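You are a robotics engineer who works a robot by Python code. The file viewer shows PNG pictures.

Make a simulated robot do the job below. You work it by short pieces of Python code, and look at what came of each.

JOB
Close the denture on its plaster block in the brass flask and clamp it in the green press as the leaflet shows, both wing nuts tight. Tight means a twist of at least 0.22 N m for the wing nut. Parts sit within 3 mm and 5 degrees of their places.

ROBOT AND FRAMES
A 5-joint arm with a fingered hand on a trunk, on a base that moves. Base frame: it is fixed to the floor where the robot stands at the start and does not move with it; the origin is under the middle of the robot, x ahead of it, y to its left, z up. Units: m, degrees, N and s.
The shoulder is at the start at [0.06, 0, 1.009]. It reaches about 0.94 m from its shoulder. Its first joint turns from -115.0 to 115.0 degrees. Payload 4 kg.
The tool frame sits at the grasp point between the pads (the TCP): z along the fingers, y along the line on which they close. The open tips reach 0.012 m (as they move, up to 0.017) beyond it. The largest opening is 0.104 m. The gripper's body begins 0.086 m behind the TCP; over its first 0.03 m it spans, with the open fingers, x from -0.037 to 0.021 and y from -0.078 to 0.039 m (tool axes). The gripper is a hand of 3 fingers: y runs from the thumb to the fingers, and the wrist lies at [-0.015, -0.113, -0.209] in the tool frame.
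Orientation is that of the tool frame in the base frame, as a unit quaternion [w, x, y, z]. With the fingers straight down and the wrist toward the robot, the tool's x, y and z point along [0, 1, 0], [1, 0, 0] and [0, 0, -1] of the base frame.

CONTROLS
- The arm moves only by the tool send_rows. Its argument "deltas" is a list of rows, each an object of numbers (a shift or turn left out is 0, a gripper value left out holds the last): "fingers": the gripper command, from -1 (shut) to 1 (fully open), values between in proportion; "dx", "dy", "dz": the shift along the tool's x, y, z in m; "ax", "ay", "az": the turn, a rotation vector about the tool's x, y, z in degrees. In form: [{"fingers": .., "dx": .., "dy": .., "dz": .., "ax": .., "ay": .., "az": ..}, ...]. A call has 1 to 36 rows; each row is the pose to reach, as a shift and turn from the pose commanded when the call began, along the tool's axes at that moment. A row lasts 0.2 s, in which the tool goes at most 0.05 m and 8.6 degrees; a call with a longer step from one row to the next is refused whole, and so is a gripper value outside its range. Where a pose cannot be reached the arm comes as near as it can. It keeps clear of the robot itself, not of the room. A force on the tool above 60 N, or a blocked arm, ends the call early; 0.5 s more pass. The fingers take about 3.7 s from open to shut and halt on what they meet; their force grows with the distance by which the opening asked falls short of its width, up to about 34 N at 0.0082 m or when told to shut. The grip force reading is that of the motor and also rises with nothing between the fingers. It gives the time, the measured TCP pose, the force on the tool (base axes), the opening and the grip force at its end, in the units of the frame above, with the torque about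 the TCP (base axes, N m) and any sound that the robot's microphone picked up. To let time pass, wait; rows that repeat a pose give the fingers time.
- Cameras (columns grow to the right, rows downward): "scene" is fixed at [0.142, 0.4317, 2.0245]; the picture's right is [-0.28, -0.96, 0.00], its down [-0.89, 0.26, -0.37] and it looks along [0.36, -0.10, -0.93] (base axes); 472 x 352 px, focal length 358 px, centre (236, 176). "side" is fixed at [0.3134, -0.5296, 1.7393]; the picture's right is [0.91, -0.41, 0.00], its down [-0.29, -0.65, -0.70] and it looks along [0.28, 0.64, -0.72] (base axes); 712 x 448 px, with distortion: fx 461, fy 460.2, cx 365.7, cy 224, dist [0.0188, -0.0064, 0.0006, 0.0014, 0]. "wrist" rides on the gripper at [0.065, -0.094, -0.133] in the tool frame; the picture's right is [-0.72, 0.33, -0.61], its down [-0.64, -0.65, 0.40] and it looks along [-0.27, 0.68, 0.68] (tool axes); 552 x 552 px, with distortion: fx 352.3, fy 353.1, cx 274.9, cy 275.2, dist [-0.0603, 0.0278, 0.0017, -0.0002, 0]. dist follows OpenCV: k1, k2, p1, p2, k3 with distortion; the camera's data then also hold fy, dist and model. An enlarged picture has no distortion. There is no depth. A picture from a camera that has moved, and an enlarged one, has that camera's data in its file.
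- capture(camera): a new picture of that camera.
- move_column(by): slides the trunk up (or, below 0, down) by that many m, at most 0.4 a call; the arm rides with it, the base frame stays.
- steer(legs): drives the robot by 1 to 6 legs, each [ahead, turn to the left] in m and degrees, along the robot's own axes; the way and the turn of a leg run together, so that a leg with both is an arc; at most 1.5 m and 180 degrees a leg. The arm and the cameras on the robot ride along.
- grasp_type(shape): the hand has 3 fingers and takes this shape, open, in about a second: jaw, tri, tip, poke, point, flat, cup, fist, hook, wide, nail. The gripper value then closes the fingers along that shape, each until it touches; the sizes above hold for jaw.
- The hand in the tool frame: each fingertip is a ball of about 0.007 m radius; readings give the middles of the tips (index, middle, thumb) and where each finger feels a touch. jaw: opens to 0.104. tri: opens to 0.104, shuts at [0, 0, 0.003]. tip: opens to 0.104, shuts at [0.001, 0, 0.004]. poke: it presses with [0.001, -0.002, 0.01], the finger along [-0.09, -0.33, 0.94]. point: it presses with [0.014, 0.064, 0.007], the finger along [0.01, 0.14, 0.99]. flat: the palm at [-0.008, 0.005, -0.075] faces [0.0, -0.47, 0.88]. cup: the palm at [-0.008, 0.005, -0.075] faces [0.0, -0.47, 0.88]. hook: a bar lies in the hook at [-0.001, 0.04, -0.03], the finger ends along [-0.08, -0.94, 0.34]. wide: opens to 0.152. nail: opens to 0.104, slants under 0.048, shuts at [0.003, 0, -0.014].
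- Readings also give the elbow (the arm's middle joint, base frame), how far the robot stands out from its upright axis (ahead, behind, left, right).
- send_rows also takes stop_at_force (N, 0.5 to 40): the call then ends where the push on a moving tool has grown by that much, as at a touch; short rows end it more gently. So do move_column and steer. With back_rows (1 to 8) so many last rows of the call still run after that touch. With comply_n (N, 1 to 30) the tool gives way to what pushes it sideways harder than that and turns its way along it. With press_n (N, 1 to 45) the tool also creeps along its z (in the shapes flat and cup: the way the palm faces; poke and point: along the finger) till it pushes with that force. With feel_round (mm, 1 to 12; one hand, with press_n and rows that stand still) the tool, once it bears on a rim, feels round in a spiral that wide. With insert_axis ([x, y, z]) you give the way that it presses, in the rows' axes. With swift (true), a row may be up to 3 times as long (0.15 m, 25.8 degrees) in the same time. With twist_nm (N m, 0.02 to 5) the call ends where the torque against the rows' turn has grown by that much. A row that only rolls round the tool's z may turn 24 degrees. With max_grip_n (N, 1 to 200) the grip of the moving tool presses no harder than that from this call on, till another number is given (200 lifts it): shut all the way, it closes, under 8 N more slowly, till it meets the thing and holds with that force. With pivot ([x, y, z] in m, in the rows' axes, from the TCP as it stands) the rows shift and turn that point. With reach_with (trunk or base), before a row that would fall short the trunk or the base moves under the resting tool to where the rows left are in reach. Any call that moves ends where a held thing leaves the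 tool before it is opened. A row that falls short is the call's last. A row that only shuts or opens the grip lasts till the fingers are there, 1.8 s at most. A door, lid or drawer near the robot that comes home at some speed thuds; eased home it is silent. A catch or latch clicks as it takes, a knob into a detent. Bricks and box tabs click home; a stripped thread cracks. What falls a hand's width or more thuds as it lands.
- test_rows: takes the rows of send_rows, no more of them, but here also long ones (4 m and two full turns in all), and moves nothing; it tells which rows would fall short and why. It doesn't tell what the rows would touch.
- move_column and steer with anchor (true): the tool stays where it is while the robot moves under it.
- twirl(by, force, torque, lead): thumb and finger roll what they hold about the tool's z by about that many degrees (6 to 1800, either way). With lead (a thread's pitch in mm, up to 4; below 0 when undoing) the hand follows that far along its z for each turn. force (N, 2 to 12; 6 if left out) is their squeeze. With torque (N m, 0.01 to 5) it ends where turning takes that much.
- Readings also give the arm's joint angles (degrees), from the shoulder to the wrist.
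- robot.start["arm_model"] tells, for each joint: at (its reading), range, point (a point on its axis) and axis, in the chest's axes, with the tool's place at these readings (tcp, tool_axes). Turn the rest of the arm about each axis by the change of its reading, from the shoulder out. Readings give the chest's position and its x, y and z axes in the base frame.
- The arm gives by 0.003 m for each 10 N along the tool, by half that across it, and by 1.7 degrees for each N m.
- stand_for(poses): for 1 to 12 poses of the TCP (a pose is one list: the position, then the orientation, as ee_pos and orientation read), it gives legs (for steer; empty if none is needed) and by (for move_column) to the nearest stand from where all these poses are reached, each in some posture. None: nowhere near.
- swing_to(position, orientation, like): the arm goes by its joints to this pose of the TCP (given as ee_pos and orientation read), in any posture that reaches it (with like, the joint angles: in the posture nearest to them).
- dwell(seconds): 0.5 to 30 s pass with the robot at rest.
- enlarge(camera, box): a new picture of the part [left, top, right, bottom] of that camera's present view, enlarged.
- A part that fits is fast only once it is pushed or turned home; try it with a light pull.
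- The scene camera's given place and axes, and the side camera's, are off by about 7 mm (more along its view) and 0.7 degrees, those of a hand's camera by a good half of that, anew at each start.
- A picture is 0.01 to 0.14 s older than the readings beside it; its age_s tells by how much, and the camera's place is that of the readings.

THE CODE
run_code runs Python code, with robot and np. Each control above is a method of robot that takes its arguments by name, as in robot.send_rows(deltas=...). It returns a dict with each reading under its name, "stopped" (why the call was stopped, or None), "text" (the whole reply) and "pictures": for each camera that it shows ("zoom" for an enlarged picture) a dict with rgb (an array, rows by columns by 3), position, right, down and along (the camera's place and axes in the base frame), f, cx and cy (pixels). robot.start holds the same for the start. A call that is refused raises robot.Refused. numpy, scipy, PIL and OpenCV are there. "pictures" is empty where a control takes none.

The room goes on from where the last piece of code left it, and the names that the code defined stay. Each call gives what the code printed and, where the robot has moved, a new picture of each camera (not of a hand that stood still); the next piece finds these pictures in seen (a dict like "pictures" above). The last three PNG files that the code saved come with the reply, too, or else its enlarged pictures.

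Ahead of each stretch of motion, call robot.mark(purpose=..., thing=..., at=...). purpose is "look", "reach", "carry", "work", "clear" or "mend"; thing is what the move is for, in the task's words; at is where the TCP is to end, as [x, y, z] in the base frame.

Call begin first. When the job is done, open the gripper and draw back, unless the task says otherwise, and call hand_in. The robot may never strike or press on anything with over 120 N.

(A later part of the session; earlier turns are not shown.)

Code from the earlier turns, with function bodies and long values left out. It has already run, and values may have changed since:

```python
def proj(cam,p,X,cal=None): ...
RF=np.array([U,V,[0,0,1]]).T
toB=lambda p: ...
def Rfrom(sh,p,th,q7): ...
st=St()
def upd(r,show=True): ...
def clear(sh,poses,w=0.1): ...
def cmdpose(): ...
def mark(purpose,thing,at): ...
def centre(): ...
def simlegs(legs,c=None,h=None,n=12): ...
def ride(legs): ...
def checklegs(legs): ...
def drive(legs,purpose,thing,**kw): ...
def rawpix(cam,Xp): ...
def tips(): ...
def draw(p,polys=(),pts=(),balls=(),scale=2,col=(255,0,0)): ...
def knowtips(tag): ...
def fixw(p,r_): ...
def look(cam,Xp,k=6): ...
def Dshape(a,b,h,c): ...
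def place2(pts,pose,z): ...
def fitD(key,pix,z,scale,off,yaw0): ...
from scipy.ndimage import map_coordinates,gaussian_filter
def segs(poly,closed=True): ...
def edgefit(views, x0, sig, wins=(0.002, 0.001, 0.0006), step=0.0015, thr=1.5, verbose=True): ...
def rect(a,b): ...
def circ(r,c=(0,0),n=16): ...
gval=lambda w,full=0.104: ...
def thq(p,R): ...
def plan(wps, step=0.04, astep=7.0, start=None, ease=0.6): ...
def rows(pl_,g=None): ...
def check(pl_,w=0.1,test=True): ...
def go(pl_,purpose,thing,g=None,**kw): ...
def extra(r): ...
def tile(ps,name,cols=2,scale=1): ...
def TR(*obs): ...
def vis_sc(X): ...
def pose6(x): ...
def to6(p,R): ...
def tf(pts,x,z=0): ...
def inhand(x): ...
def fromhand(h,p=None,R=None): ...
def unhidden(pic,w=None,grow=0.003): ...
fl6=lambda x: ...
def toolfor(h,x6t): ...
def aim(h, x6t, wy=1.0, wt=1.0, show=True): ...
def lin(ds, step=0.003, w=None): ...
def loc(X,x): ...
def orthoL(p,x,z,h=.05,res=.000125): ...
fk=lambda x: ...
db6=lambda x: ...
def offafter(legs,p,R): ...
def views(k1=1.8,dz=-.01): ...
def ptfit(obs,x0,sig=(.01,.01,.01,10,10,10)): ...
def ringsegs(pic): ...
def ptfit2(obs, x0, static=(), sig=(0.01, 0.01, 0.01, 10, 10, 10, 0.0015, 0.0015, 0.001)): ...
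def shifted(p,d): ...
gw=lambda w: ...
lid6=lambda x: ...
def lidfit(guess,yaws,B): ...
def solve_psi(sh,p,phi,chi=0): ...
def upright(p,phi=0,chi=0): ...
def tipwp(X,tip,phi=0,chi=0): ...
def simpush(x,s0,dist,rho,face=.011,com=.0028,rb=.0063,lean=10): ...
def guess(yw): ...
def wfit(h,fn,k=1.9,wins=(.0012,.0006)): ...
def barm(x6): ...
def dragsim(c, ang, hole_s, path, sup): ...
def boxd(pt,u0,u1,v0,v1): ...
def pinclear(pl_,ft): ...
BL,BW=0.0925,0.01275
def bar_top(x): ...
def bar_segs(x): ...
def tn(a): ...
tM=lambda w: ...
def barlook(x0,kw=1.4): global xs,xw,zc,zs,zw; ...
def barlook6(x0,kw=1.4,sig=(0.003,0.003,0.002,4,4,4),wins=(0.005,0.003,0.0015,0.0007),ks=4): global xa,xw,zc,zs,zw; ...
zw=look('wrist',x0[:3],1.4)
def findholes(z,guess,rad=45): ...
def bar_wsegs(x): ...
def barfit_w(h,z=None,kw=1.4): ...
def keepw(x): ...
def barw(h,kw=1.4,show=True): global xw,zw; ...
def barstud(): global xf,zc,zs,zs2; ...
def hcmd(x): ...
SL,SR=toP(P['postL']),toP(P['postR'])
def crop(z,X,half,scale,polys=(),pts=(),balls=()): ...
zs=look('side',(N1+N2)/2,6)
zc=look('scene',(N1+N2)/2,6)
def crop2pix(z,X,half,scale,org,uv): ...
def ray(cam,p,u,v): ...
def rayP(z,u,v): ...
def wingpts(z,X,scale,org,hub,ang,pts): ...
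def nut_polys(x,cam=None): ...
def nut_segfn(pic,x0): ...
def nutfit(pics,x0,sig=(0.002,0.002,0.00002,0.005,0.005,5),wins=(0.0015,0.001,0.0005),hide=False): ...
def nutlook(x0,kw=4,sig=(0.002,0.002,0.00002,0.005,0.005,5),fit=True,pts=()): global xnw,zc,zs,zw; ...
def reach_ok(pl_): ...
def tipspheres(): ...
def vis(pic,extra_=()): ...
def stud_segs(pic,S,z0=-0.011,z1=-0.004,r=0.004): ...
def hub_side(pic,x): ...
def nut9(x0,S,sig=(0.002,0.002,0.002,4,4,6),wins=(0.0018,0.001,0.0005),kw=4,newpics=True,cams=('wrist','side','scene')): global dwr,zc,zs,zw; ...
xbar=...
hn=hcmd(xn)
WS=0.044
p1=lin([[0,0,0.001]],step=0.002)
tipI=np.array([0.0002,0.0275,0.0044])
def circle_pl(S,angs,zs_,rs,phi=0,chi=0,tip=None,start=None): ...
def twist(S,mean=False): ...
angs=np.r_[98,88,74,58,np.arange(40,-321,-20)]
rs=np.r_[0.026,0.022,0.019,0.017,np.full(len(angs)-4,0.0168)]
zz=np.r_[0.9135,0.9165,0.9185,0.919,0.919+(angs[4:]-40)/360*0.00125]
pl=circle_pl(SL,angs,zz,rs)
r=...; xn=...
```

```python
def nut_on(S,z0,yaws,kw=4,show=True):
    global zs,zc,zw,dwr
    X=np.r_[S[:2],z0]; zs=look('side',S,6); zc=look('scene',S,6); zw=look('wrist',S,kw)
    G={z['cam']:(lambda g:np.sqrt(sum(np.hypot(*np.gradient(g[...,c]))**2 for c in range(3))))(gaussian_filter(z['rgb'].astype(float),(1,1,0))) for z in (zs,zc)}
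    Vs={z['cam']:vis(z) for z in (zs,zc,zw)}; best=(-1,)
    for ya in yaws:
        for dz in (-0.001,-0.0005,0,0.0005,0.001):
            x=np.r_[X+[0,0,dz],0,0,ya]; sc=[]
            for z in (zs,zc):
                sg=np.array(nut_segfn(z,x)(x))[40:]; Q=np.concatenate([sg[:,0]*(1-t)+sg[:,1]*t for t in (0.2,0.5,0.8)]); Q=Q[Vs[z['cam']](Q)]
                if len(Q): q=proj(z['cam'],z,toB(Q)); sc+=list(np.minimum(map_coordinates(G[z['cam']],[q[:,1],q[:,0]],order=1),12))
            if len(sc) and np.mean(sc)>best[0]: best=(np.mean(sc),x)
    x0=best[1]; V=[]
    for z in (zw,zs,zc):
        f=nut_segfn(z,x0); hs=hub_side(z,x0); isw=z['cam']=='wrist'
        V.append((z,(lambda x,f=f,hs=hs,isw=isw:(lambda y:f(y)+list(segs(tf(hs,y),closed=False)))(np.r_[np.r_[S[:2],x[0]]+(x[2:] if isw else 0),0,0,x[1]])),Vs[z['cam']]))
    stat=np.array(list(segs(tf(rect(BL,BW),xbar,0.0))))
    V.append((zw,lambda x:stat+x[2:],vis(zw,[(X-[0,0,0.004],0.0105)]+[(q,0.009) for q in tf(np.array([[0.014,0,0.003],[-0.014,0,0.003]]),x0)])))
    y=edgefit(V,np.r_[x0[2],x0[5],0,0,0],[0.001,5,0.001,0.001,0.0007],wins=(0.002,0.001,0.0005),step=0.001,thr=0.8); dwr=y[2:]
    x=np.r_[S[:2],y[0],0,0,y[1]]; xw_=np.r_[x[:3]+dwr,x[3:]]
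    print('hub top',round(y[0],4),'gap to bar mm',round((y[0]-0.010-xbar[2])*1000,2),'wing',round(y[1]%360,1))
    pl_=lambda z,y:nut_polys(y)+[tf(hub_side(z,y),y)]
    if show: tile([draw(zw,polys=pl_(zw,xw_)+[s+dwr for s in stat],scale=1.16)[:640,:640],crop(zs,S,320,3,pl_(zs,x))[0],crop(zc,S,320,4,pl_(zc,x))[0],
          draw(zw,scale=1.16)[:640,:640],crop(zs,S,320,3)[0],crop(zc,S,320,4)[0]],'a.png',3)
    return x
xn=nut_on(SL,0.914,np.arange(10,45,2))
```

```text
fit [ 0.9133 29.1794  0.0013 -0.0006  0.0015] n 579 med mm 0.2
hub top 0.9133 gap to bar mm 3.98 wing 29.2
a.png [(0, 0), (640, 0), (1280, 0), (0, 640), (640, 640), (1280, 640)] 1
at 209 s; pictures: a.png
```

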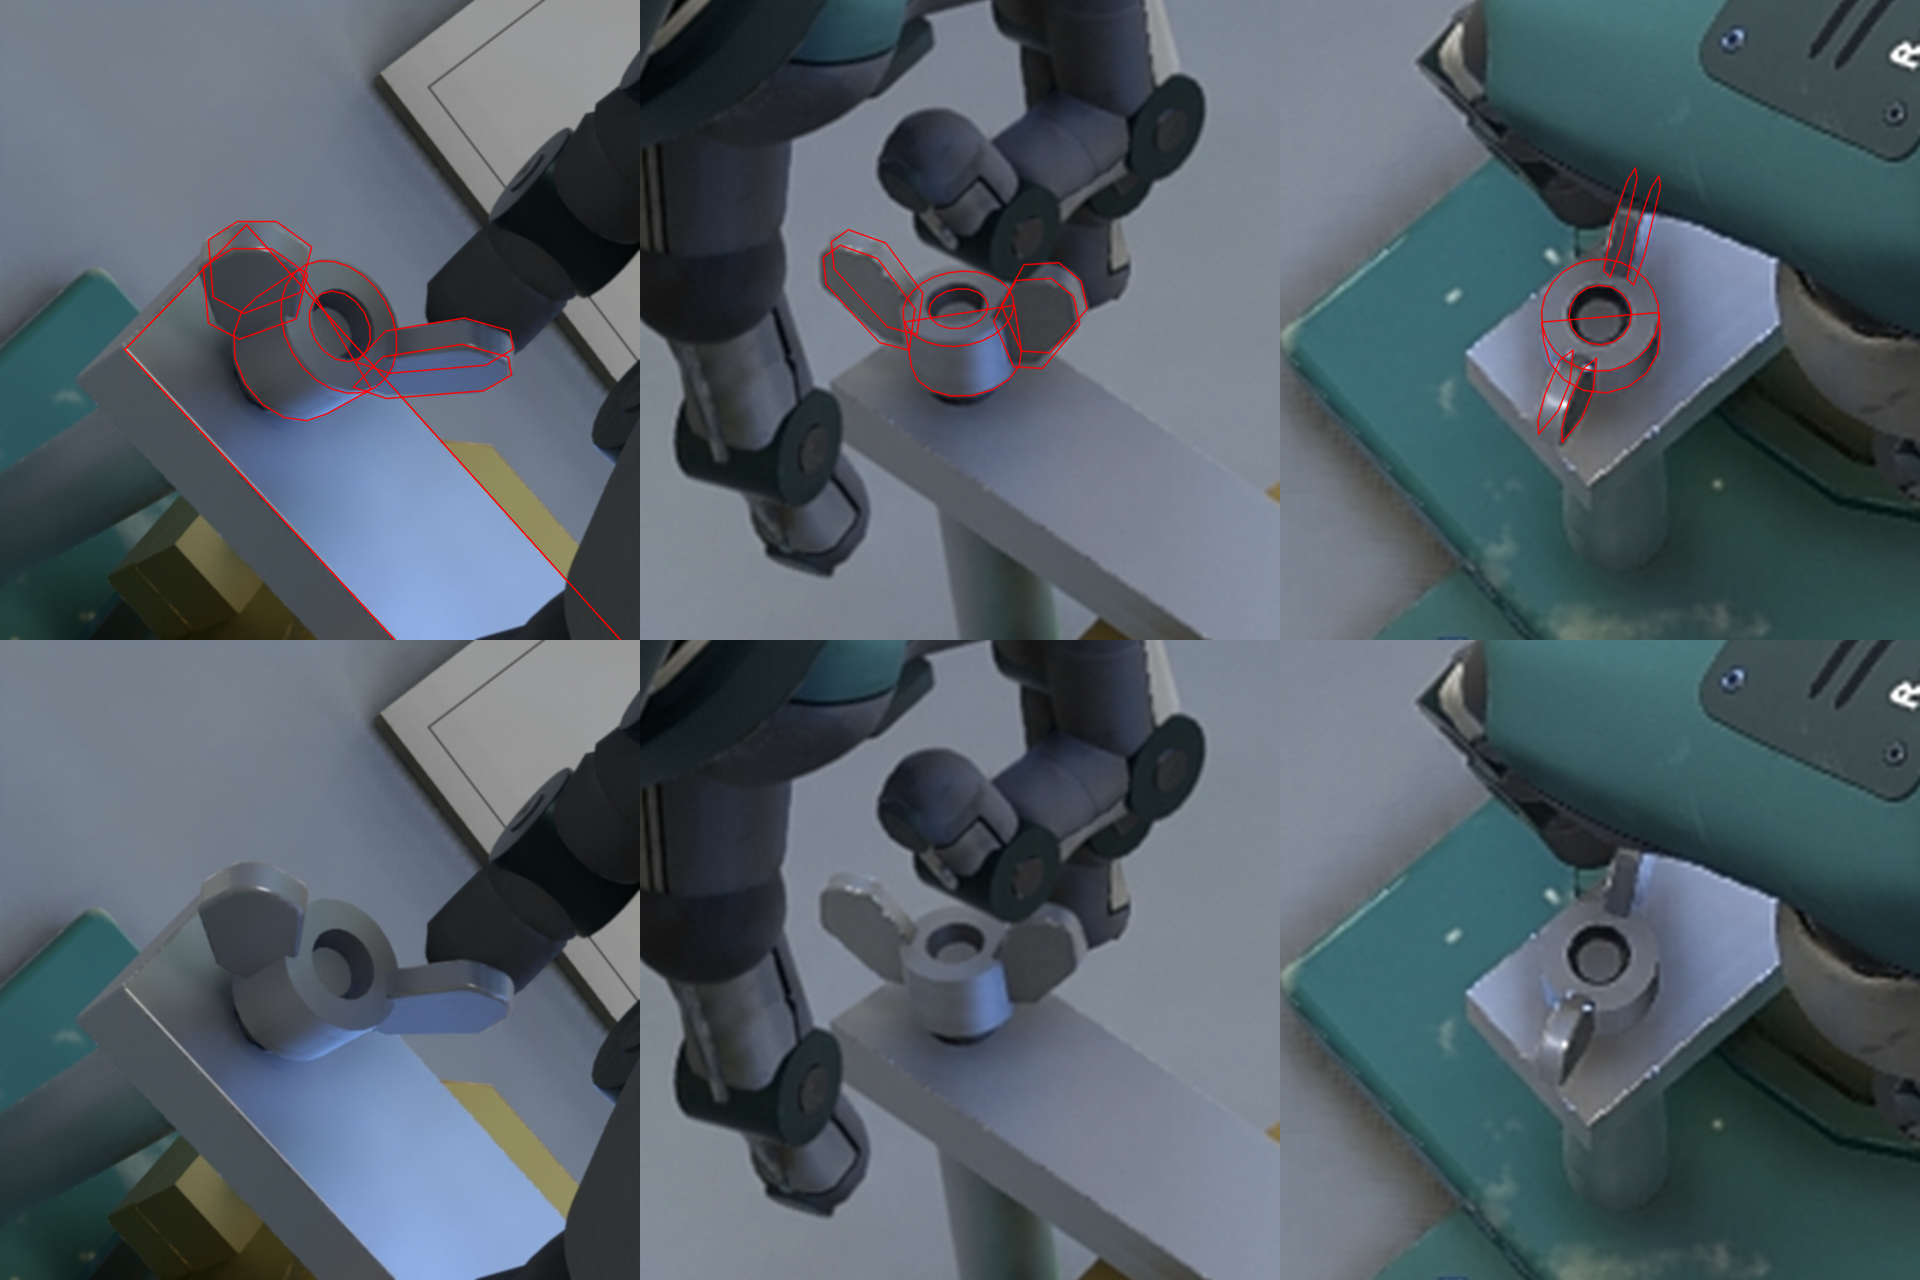

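```python
tipI=np.array([0.0,0.0301,0.0042])
angs=np.arange(22,22-30*36,-30)
zz=np.maximum(0.9175+(angs-50)/360*0.0014,0.9135)
pl=circle_pl(SL,angs,zz,0.0172)
if check(pl,0.04):
    r=go(pl,'work','wing nut',stop_at_force=9); twist(SL)
    d=tips()[0]-SL; af=np.degrees(np.arctan2(d[1],d[0]))
    xn=nut_on(SL,0.910,np.arange(af-50,af-5,2))
```

```text
36 rows ok True qmin [ 67.  -9. 138.   8.  -0.] qmax [ 71.  -3. 144.   9.  -0.] {'postL': (-0.006, 'fing')}
every row is in reach
t 222.2 stop None p [-0.0669 -0.0145  0.9174] F [-1.8  0.4 -0.1] T [-0.01  0.03  0.03] w 0.0451 0.0 q [70.6, -4.1, 0.0, 139.1, 0.0, 7.8, -0.1] sh [ 0.0222 -0.4094  1.0093] head 171.18
   fingertips: [[-0.0012, 0.0318, 0.004], [-0.0093, -0.004, -0.0465], [0.0004, -0.0299, 0.0029]] | touch: [[-0.0028, 0.0272, 0.0043], -, -] | joints allow a turn about the tool's z of: [0.0, 0.0]
tip r 18.1 ang 56.0 z 0.9135 F [-1.8  0.4 -0.1] twist from force at tip 0.031 with torque 0.006
fit [ 0.9097 29.7091  0.0006 -0.0005  0.0006] n 561 med mm 0.21
hub top 0.9097 gap to bar mm 0.44 wing 29.7
a.png [(0, 0), (640, 0), (1280, 0), (0, 640), (640, 640), (1280, 640)] 1
at 222 s; pictures: scene, wrist, side, a.png
```

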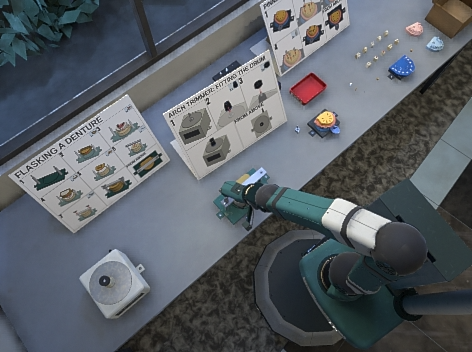

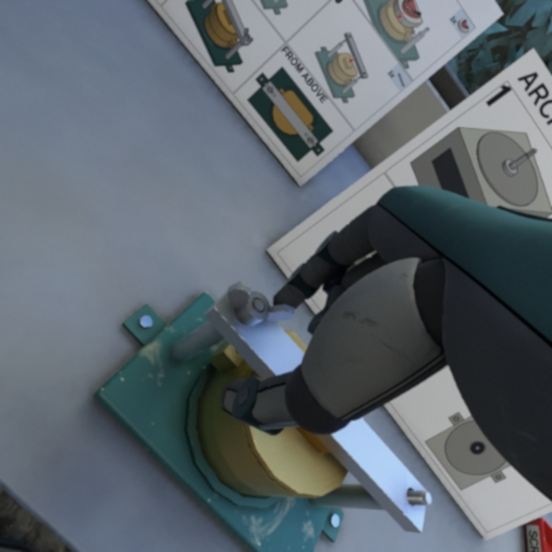

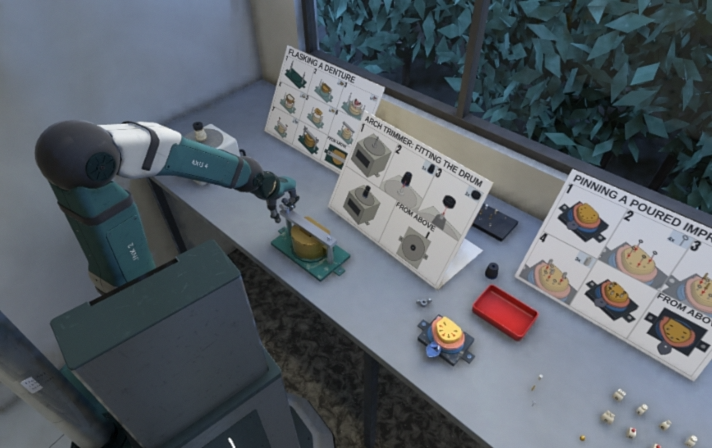

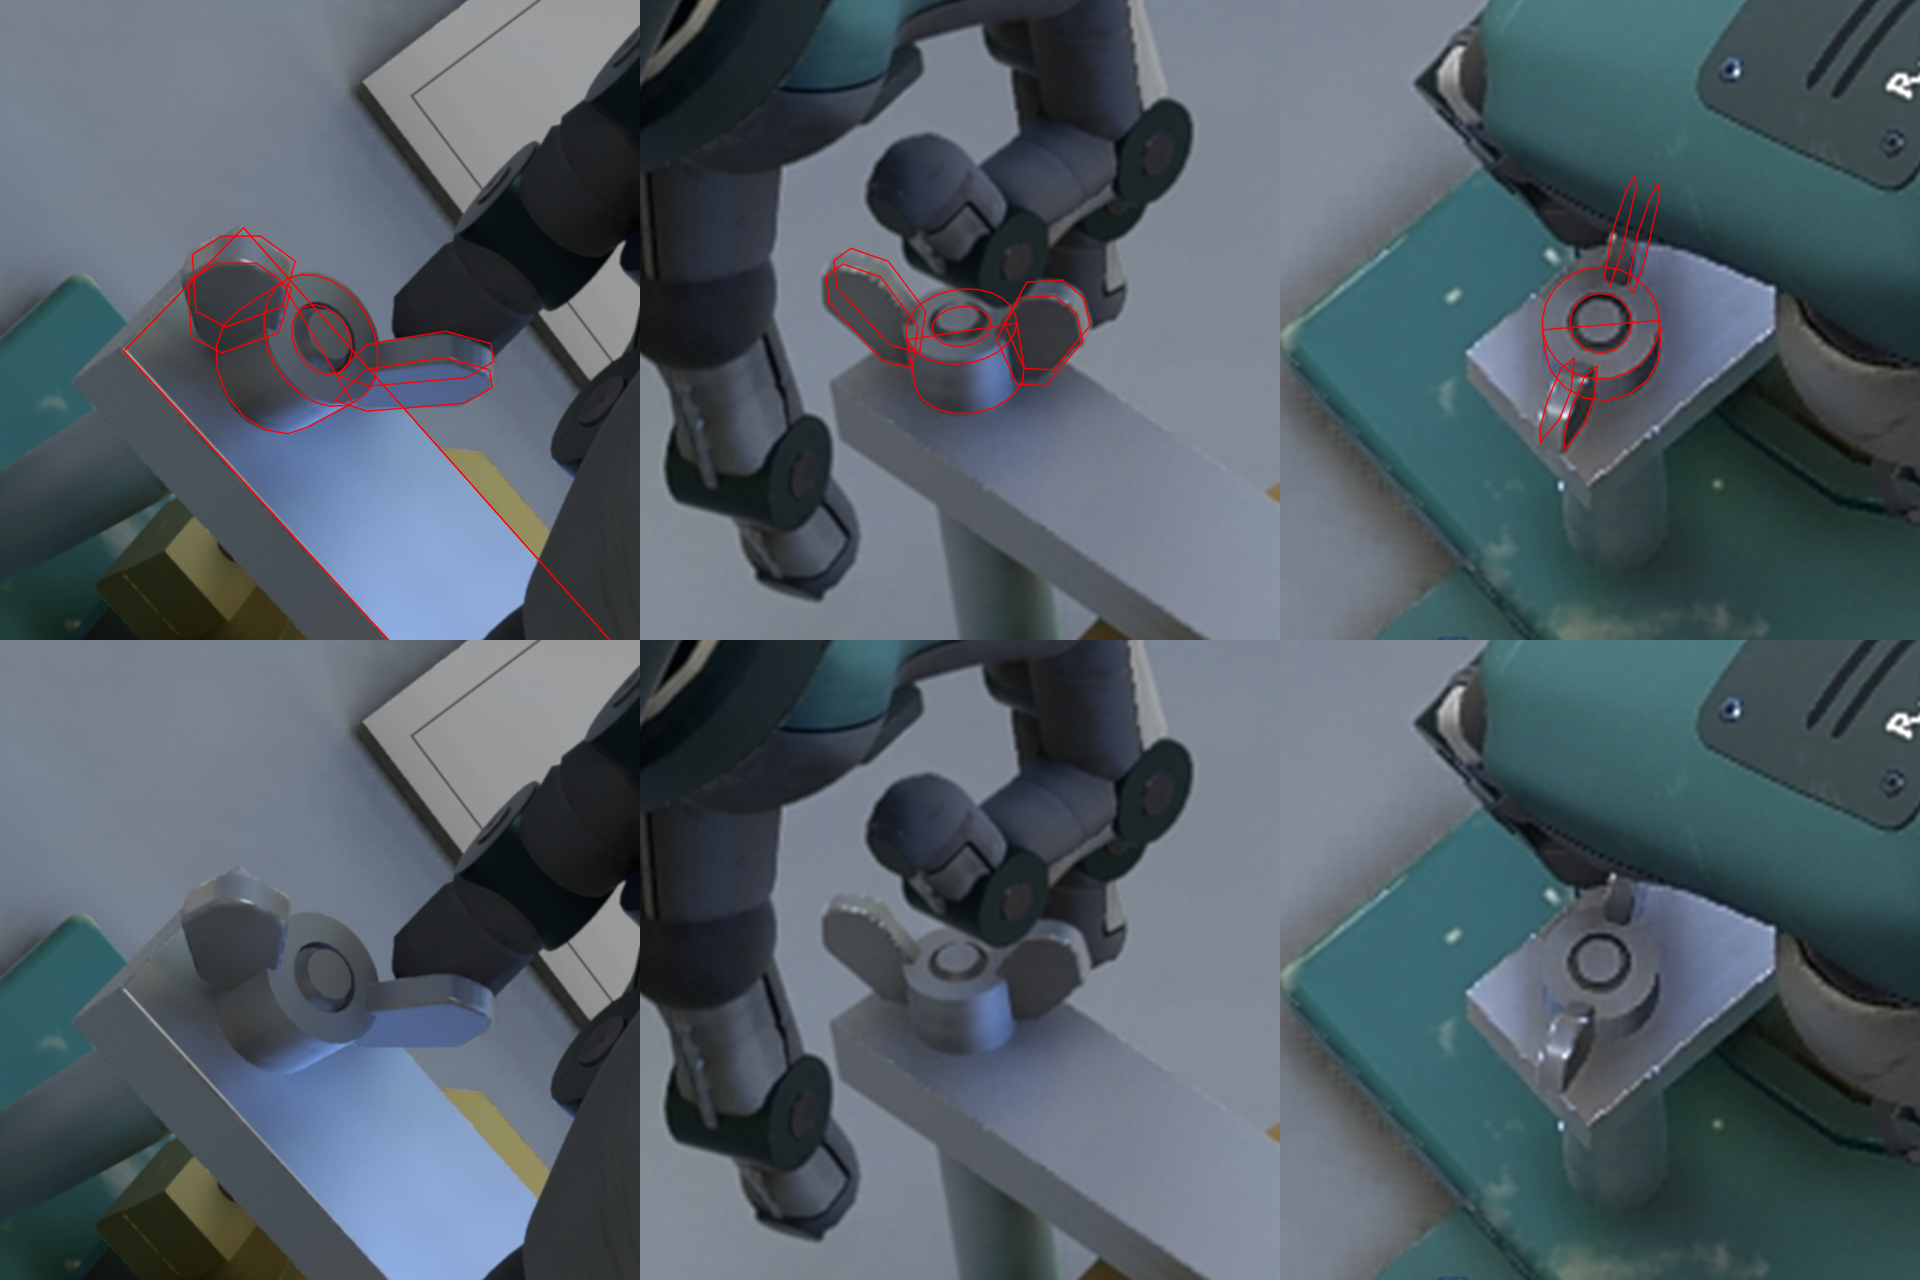

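```python
angs=np.arange(40,40-12*36,-12)
pl=circle_pl(SL,angs,0.9135,0.0172)
if check(pl,0.04):
    r=go(pl,'work','wing nut',stop_at_force=9); twist(SL)
    d=tips()[0]-SL; af=np.degrees(np.arctan2(d[1],d[0]))
    xn=nut_on(SL,0.9092,np.arange(af-50,af-5,2))
```

```text
36 rows ok True qmin [ 67.  -9. 138.   8.  -0.] qmax [ 71.  -3. 144.   8.  -0.] {'postL': (-0.006, 'fing')}
every row is in reach
t 224.8 stop stopped in row 9: the force on the tool changed by as much as was asked; the commanded pose now lies on the row's line, as far along as the tool got p [-0.0594 -0.0316  0.9168] F [ 2.7  8.2 -2.1] T [ 0.02  0.   -0.13] w 0.0439 0.0 q [71.0, -7.5, 0.0, 142.3, 0.0, 8.0, 0.1] sh [ 0.0237 -0.408   1.0075] head 171.18
   fingertips: [[-0.0009, 0.03, 0.0048], [-0.0093, -0.004, -0.0465], [0.0004, -0.0299, 0.0029]] | touch: [[0.0025, 0.0271, 0.0037], -, -] | joints allow a turn about the tool's z of: [0.0, 0.0] | stopped in row 9: the force on the tool changed by as much as was asked; the commanded pose now lies on the row's line, as far along as the tool got
tip r 18.3 ang -12.4 z 0.9121 F [ 2.7  8.2 -2.1] twist from force at tip 0.157 with torque 0.145
fit [  0.9093 -38.4083   0.0012  -0.0014   0.0004] n 486 med mm 0.2
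hub top 0.9093 gap to bar mm 0.02 wing 321.6
a.png [(0, 0), (640, 0), (1280, 0), (0, 640), (640, 640), (1280, 640)] 1
at 225 s; pictures: scene, wrist, side, a.png
```

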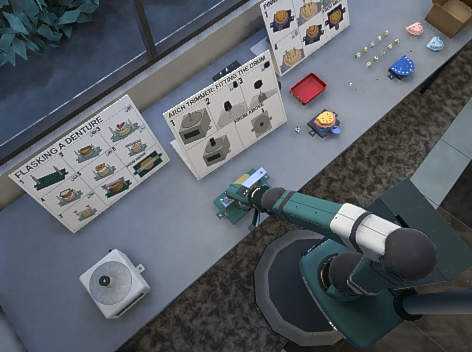

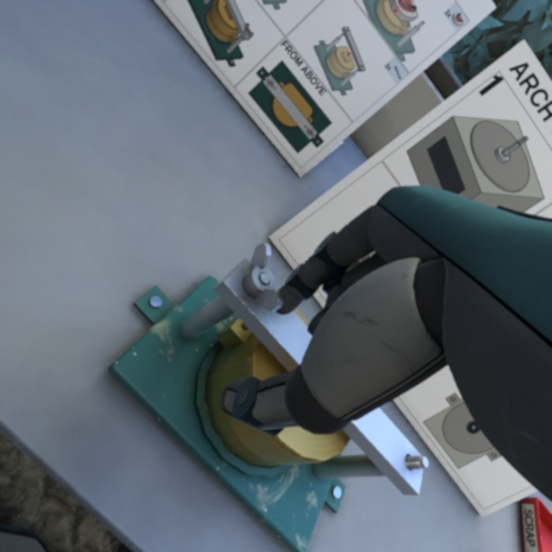

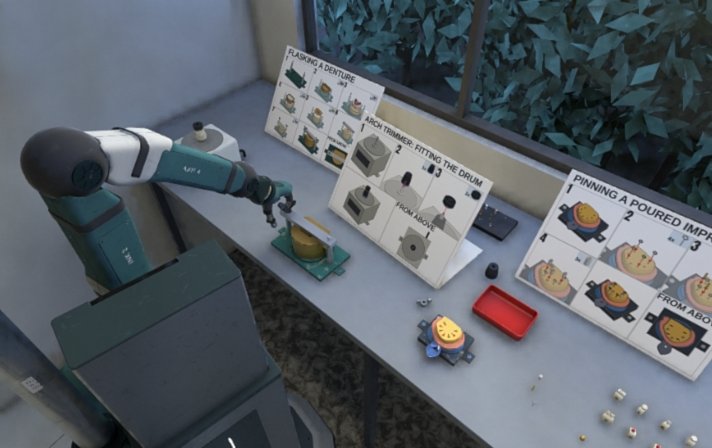

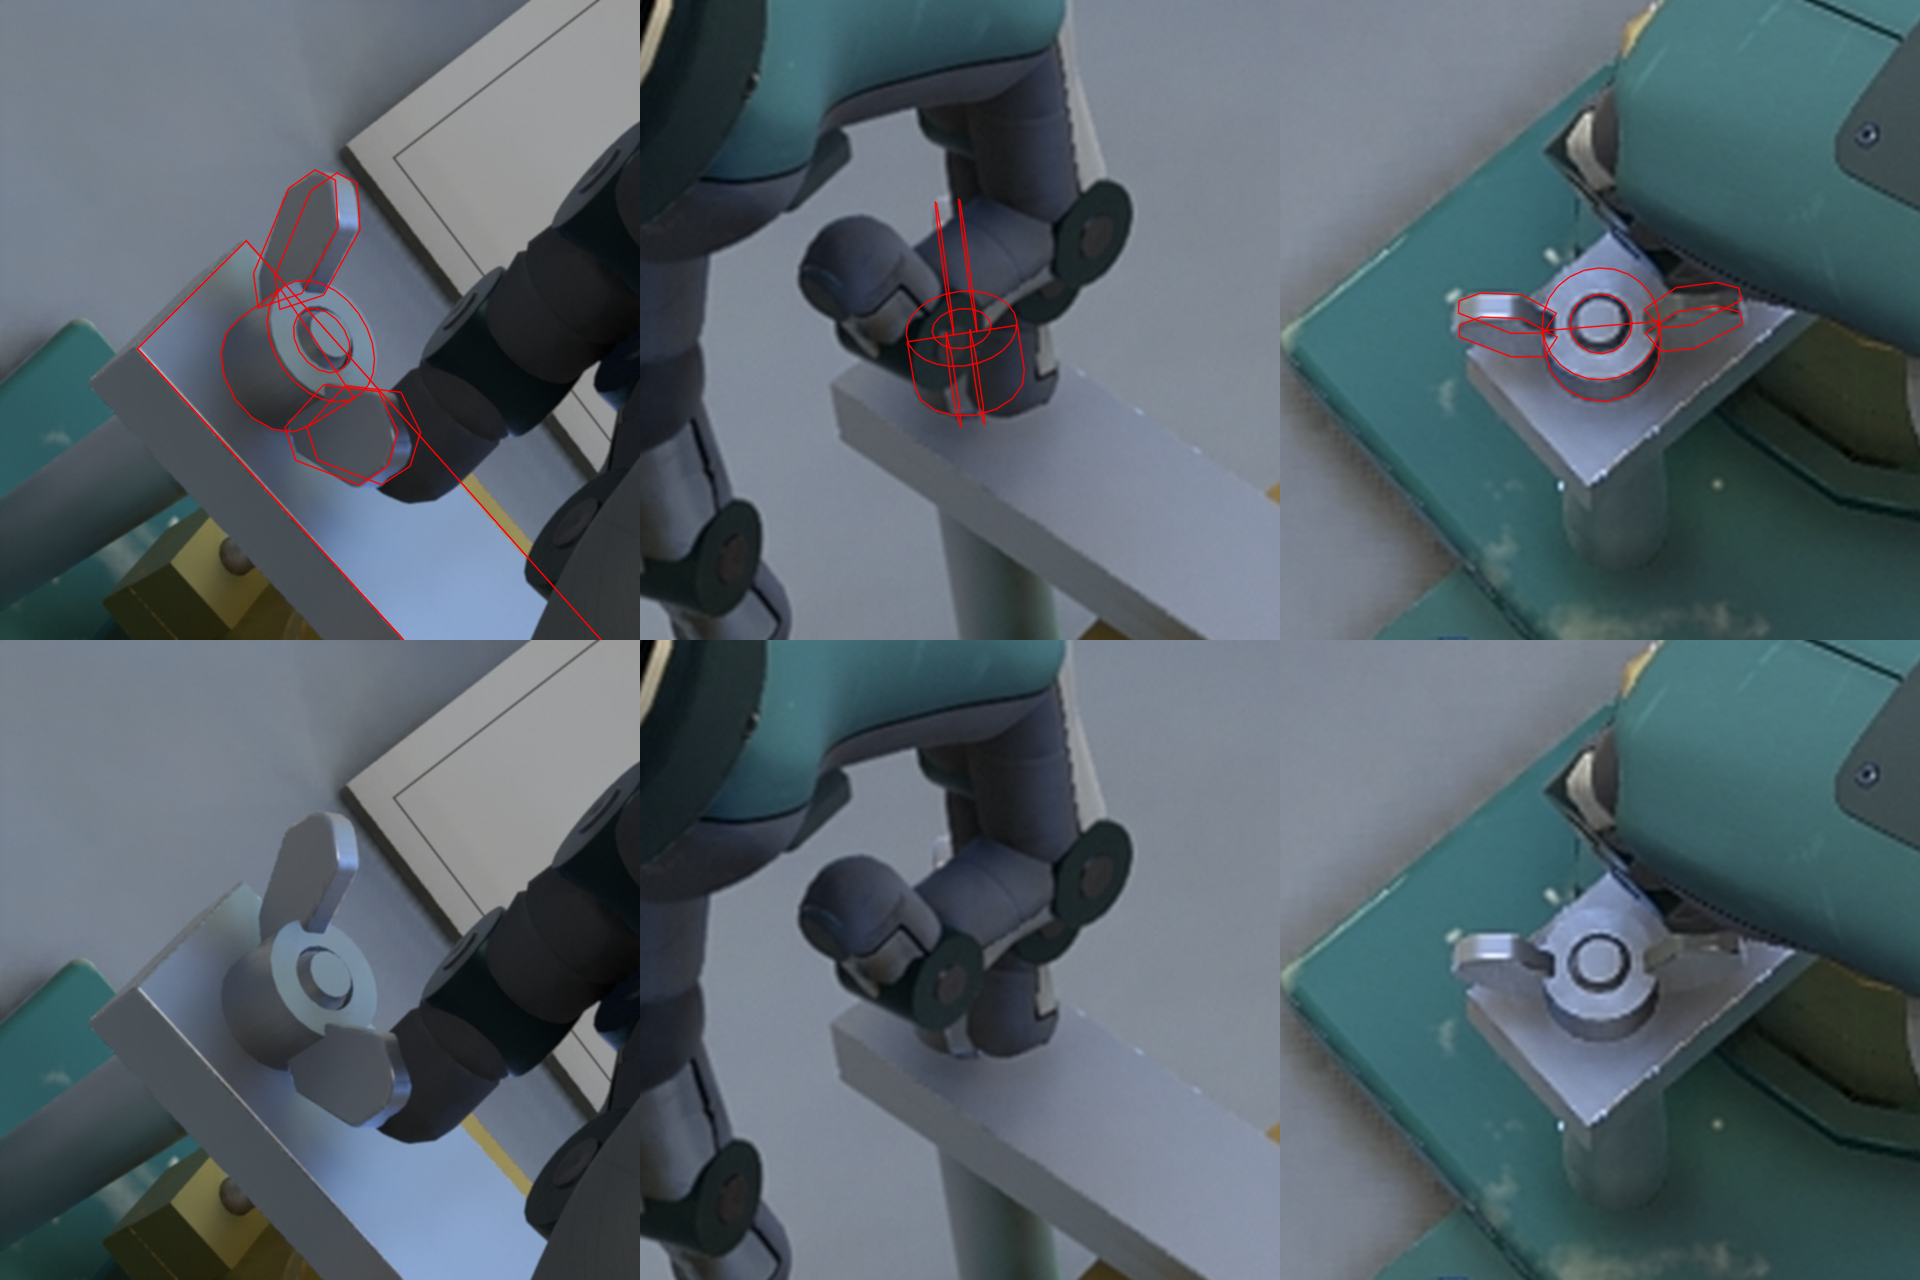

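```python
def tighten(S,dforce,nrows=30,dang=3,rad=None,ztip=None,phi=0,chi=0):
    pc,Rc=cmdpose(); d=pc+Rc@tipI-S; a=np.degrees(np.arctan2(d[1],d[0])); r0=np.hypot(d[0],d[1]); print('cmd ang',round(a,1),'r',round(r0*1000,1))
    angs=a-dang*np.arange(1,nrows+1); k=np.minimum(np.arange(1,nrows+1)/4,1)
    pl=circle_pl(S,angs,(d[2]+S[2])*(1-k)+(ztip or d[2]+S[2])*k,r0*(1-k)+(rad or r0)*k,phi,chi,start=(pc,Rc))
    r=go(pl,'work','wing nut',stop_at_force=dforce); twist(S)
    if 'sound' in r['text']: print(r['text'])
    d=tips()[0]-S; af=np.degrees(np.arctan2(d[1],d[0]))
    return nut_on(S,0.9092,np.arange(af-50,af-5,2))
xn=tighten(SL,10)
```

```text
cmd ang -29.9 r 17.5
t 227.7 stop stopped in row 12: the force on the tool changed by as much as was asked; the commanded pose now lies on the row's line, as far along as the tool got p [-0.0593 -0.0354  0.9194] F [ 6.9 13.8 -2.1] T [-0.03 -0.12 -0.28] w 0.0417 0.0 q [71.0, -8.1, 0.0, 142.8, 0.0, 8.0, -0.6] sh [ 0.0228 -0.4089  1.0096] head 171.19
   fingertips: [[0.0009, 0.0267, 0.0035], [-0.0093, -0.004, -0.0465], [0.0004, -0.0299, 0.0029]] | touch: [[0.0054, 0.0244, 0.0043], -, -] | joints allow a turn about the tool's z of: [0.0, 0.0] | stopped in row 12: the force on the tool changed by as much as was asked; the commanded pose now lies on the row's line, as far along as the tool got
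tip r 20.0 ang -34.3 z 0.916 F [ 6.9 13.8 -2.1] twist from force at tip 0.306 with torque 0.286
fit [  0.9093 -50.7855   0.0002  -0.0032   0.0029] n 454 med mm 0.18
hub top 0.9093 gap to bar mm -0.03 wing 309.2
a.png [(0, 0), (640, 0), (1280, 0), (0, 640), (640, 640), (1280, 640)] 1
at 228 s; pictures: scene, wrist, side, a.png
```

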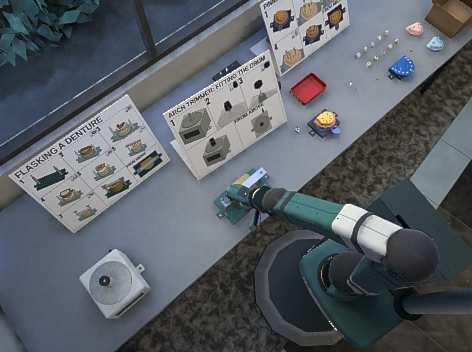

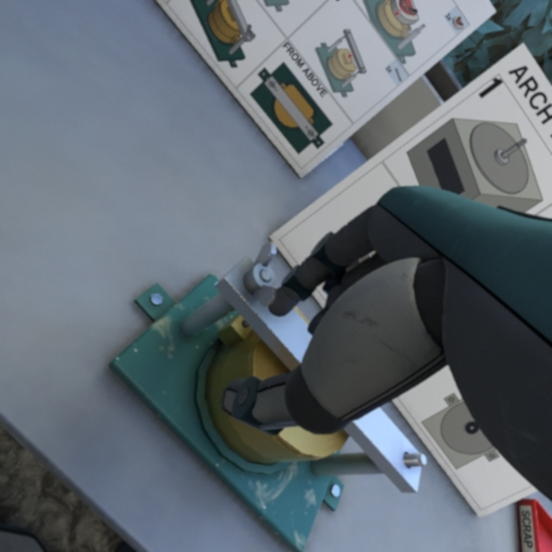

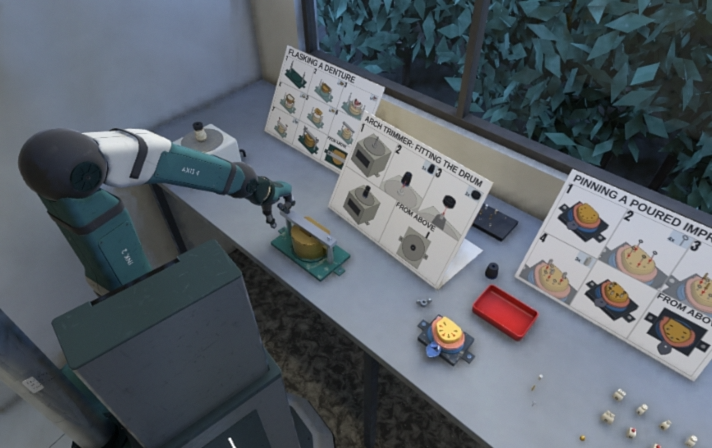

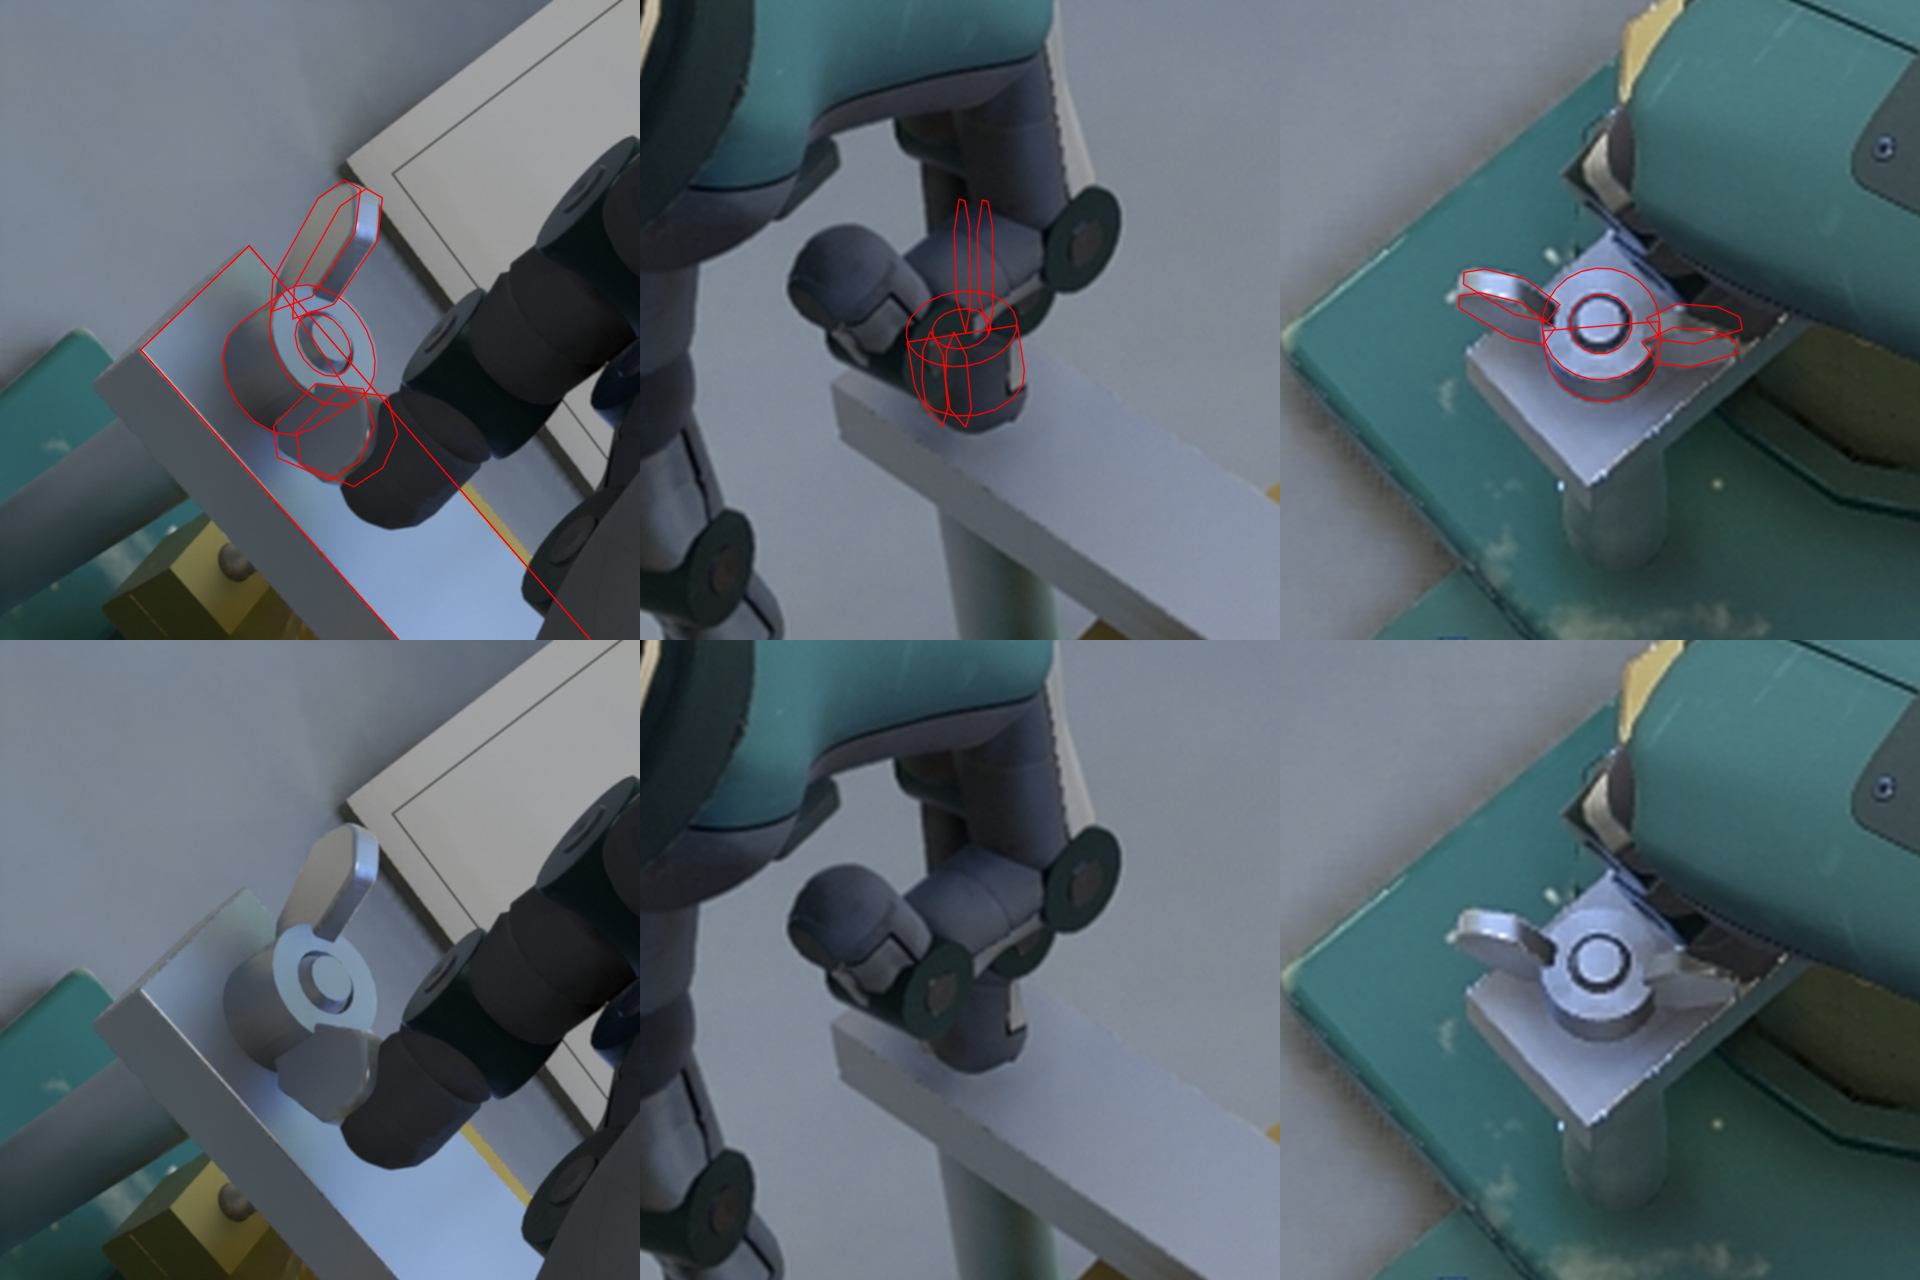

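```python
def twist2(S):
    p=st.p-dwr; tc=st.r.get('touch'); out=round((np.cross(p-S,st.F)+st.T)[2],3)
    import re
    m=re.search(r'touch: \[\[([^\]]+)\]',st.r['text'])
    if m:
        c=p+st.R@np.array([float(v) for v in m.group(1).split(',')])-S
        print('twist (F+T)',out,'(contact)',round(np.cross(c,st.F)[2],3),'contact r mm',round(np.hypot(c[0],c[1])*1000,1),'height over bar mm',round((c[2]+S[2]-xbar[2])*1000,1))
    else: print('twist (F+T)',out)
twist2(SL)
a=np.radians(xn[5]-90-12); dv=np.array([np.cos(a),np.sin(a),0])
pl=lin([dv*0.009],step=0.001)
r=go(pl,'work','wing nut',stop_at_force=7); twist(SL); print([l for l in r['text'].split('\n') if 'sound' in l or 'heard' in l])
xn=nut_on(SL,0.9092,np.arange(xn[5]-20,xn[5]+3,2)); twist2(SL)
```

```text
twist (F+T) 0.261 (contact) 0.247 contact r mm 16.7 height over bar mm 12.9
t 230.1 stop stopped in row 9: the force on the tool changed by as much as was asked; the commanded pose now lies on the row's line, as far along as the tool got p [-0.0624 -0.04    0.9188] F [-0.4 -0.5  0.4] T [ 0.05 -0.07 -0.01] w 0.0387 0.1 q [70.5, -8.4, 0.0, 143.1, 0.0, 8.4, -1.6] sh [ 0.022  -0.4094  1.01  ] head 171.24
   fingertips: [[0.0029, 0.0149, 0.0009], [-0.0093, -0.004, -0.0465], [0.0004, -0.0299, 0.0029]] | joints allow a turn about the tool's z of: [0.0, 0.0] | stopped in row 9: the force on the tool changed by as much as was asked; the commanded pose now lies on the row's line, as far along as the tool got
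tip r 31.0 ang -64.6 z 0.9178 F [-0.4 -0.5  0.4] twist from force at tip -0.018 with torque -0.037
[]
fit [  0.9098 -54.0322  -0.0009  -0.0013   0.0015] n 403 med mm 0.2
hub top 0.9098 gap to bar mm 0.52 wing 306.0
a.png [(0, 0), (640, 0), (1280, 0), (0, 640), (640, 640), (1280, 640)] 1
twist (F+T) -0.037
at 230 s; pictures: scene, wrist, side, a.png
```

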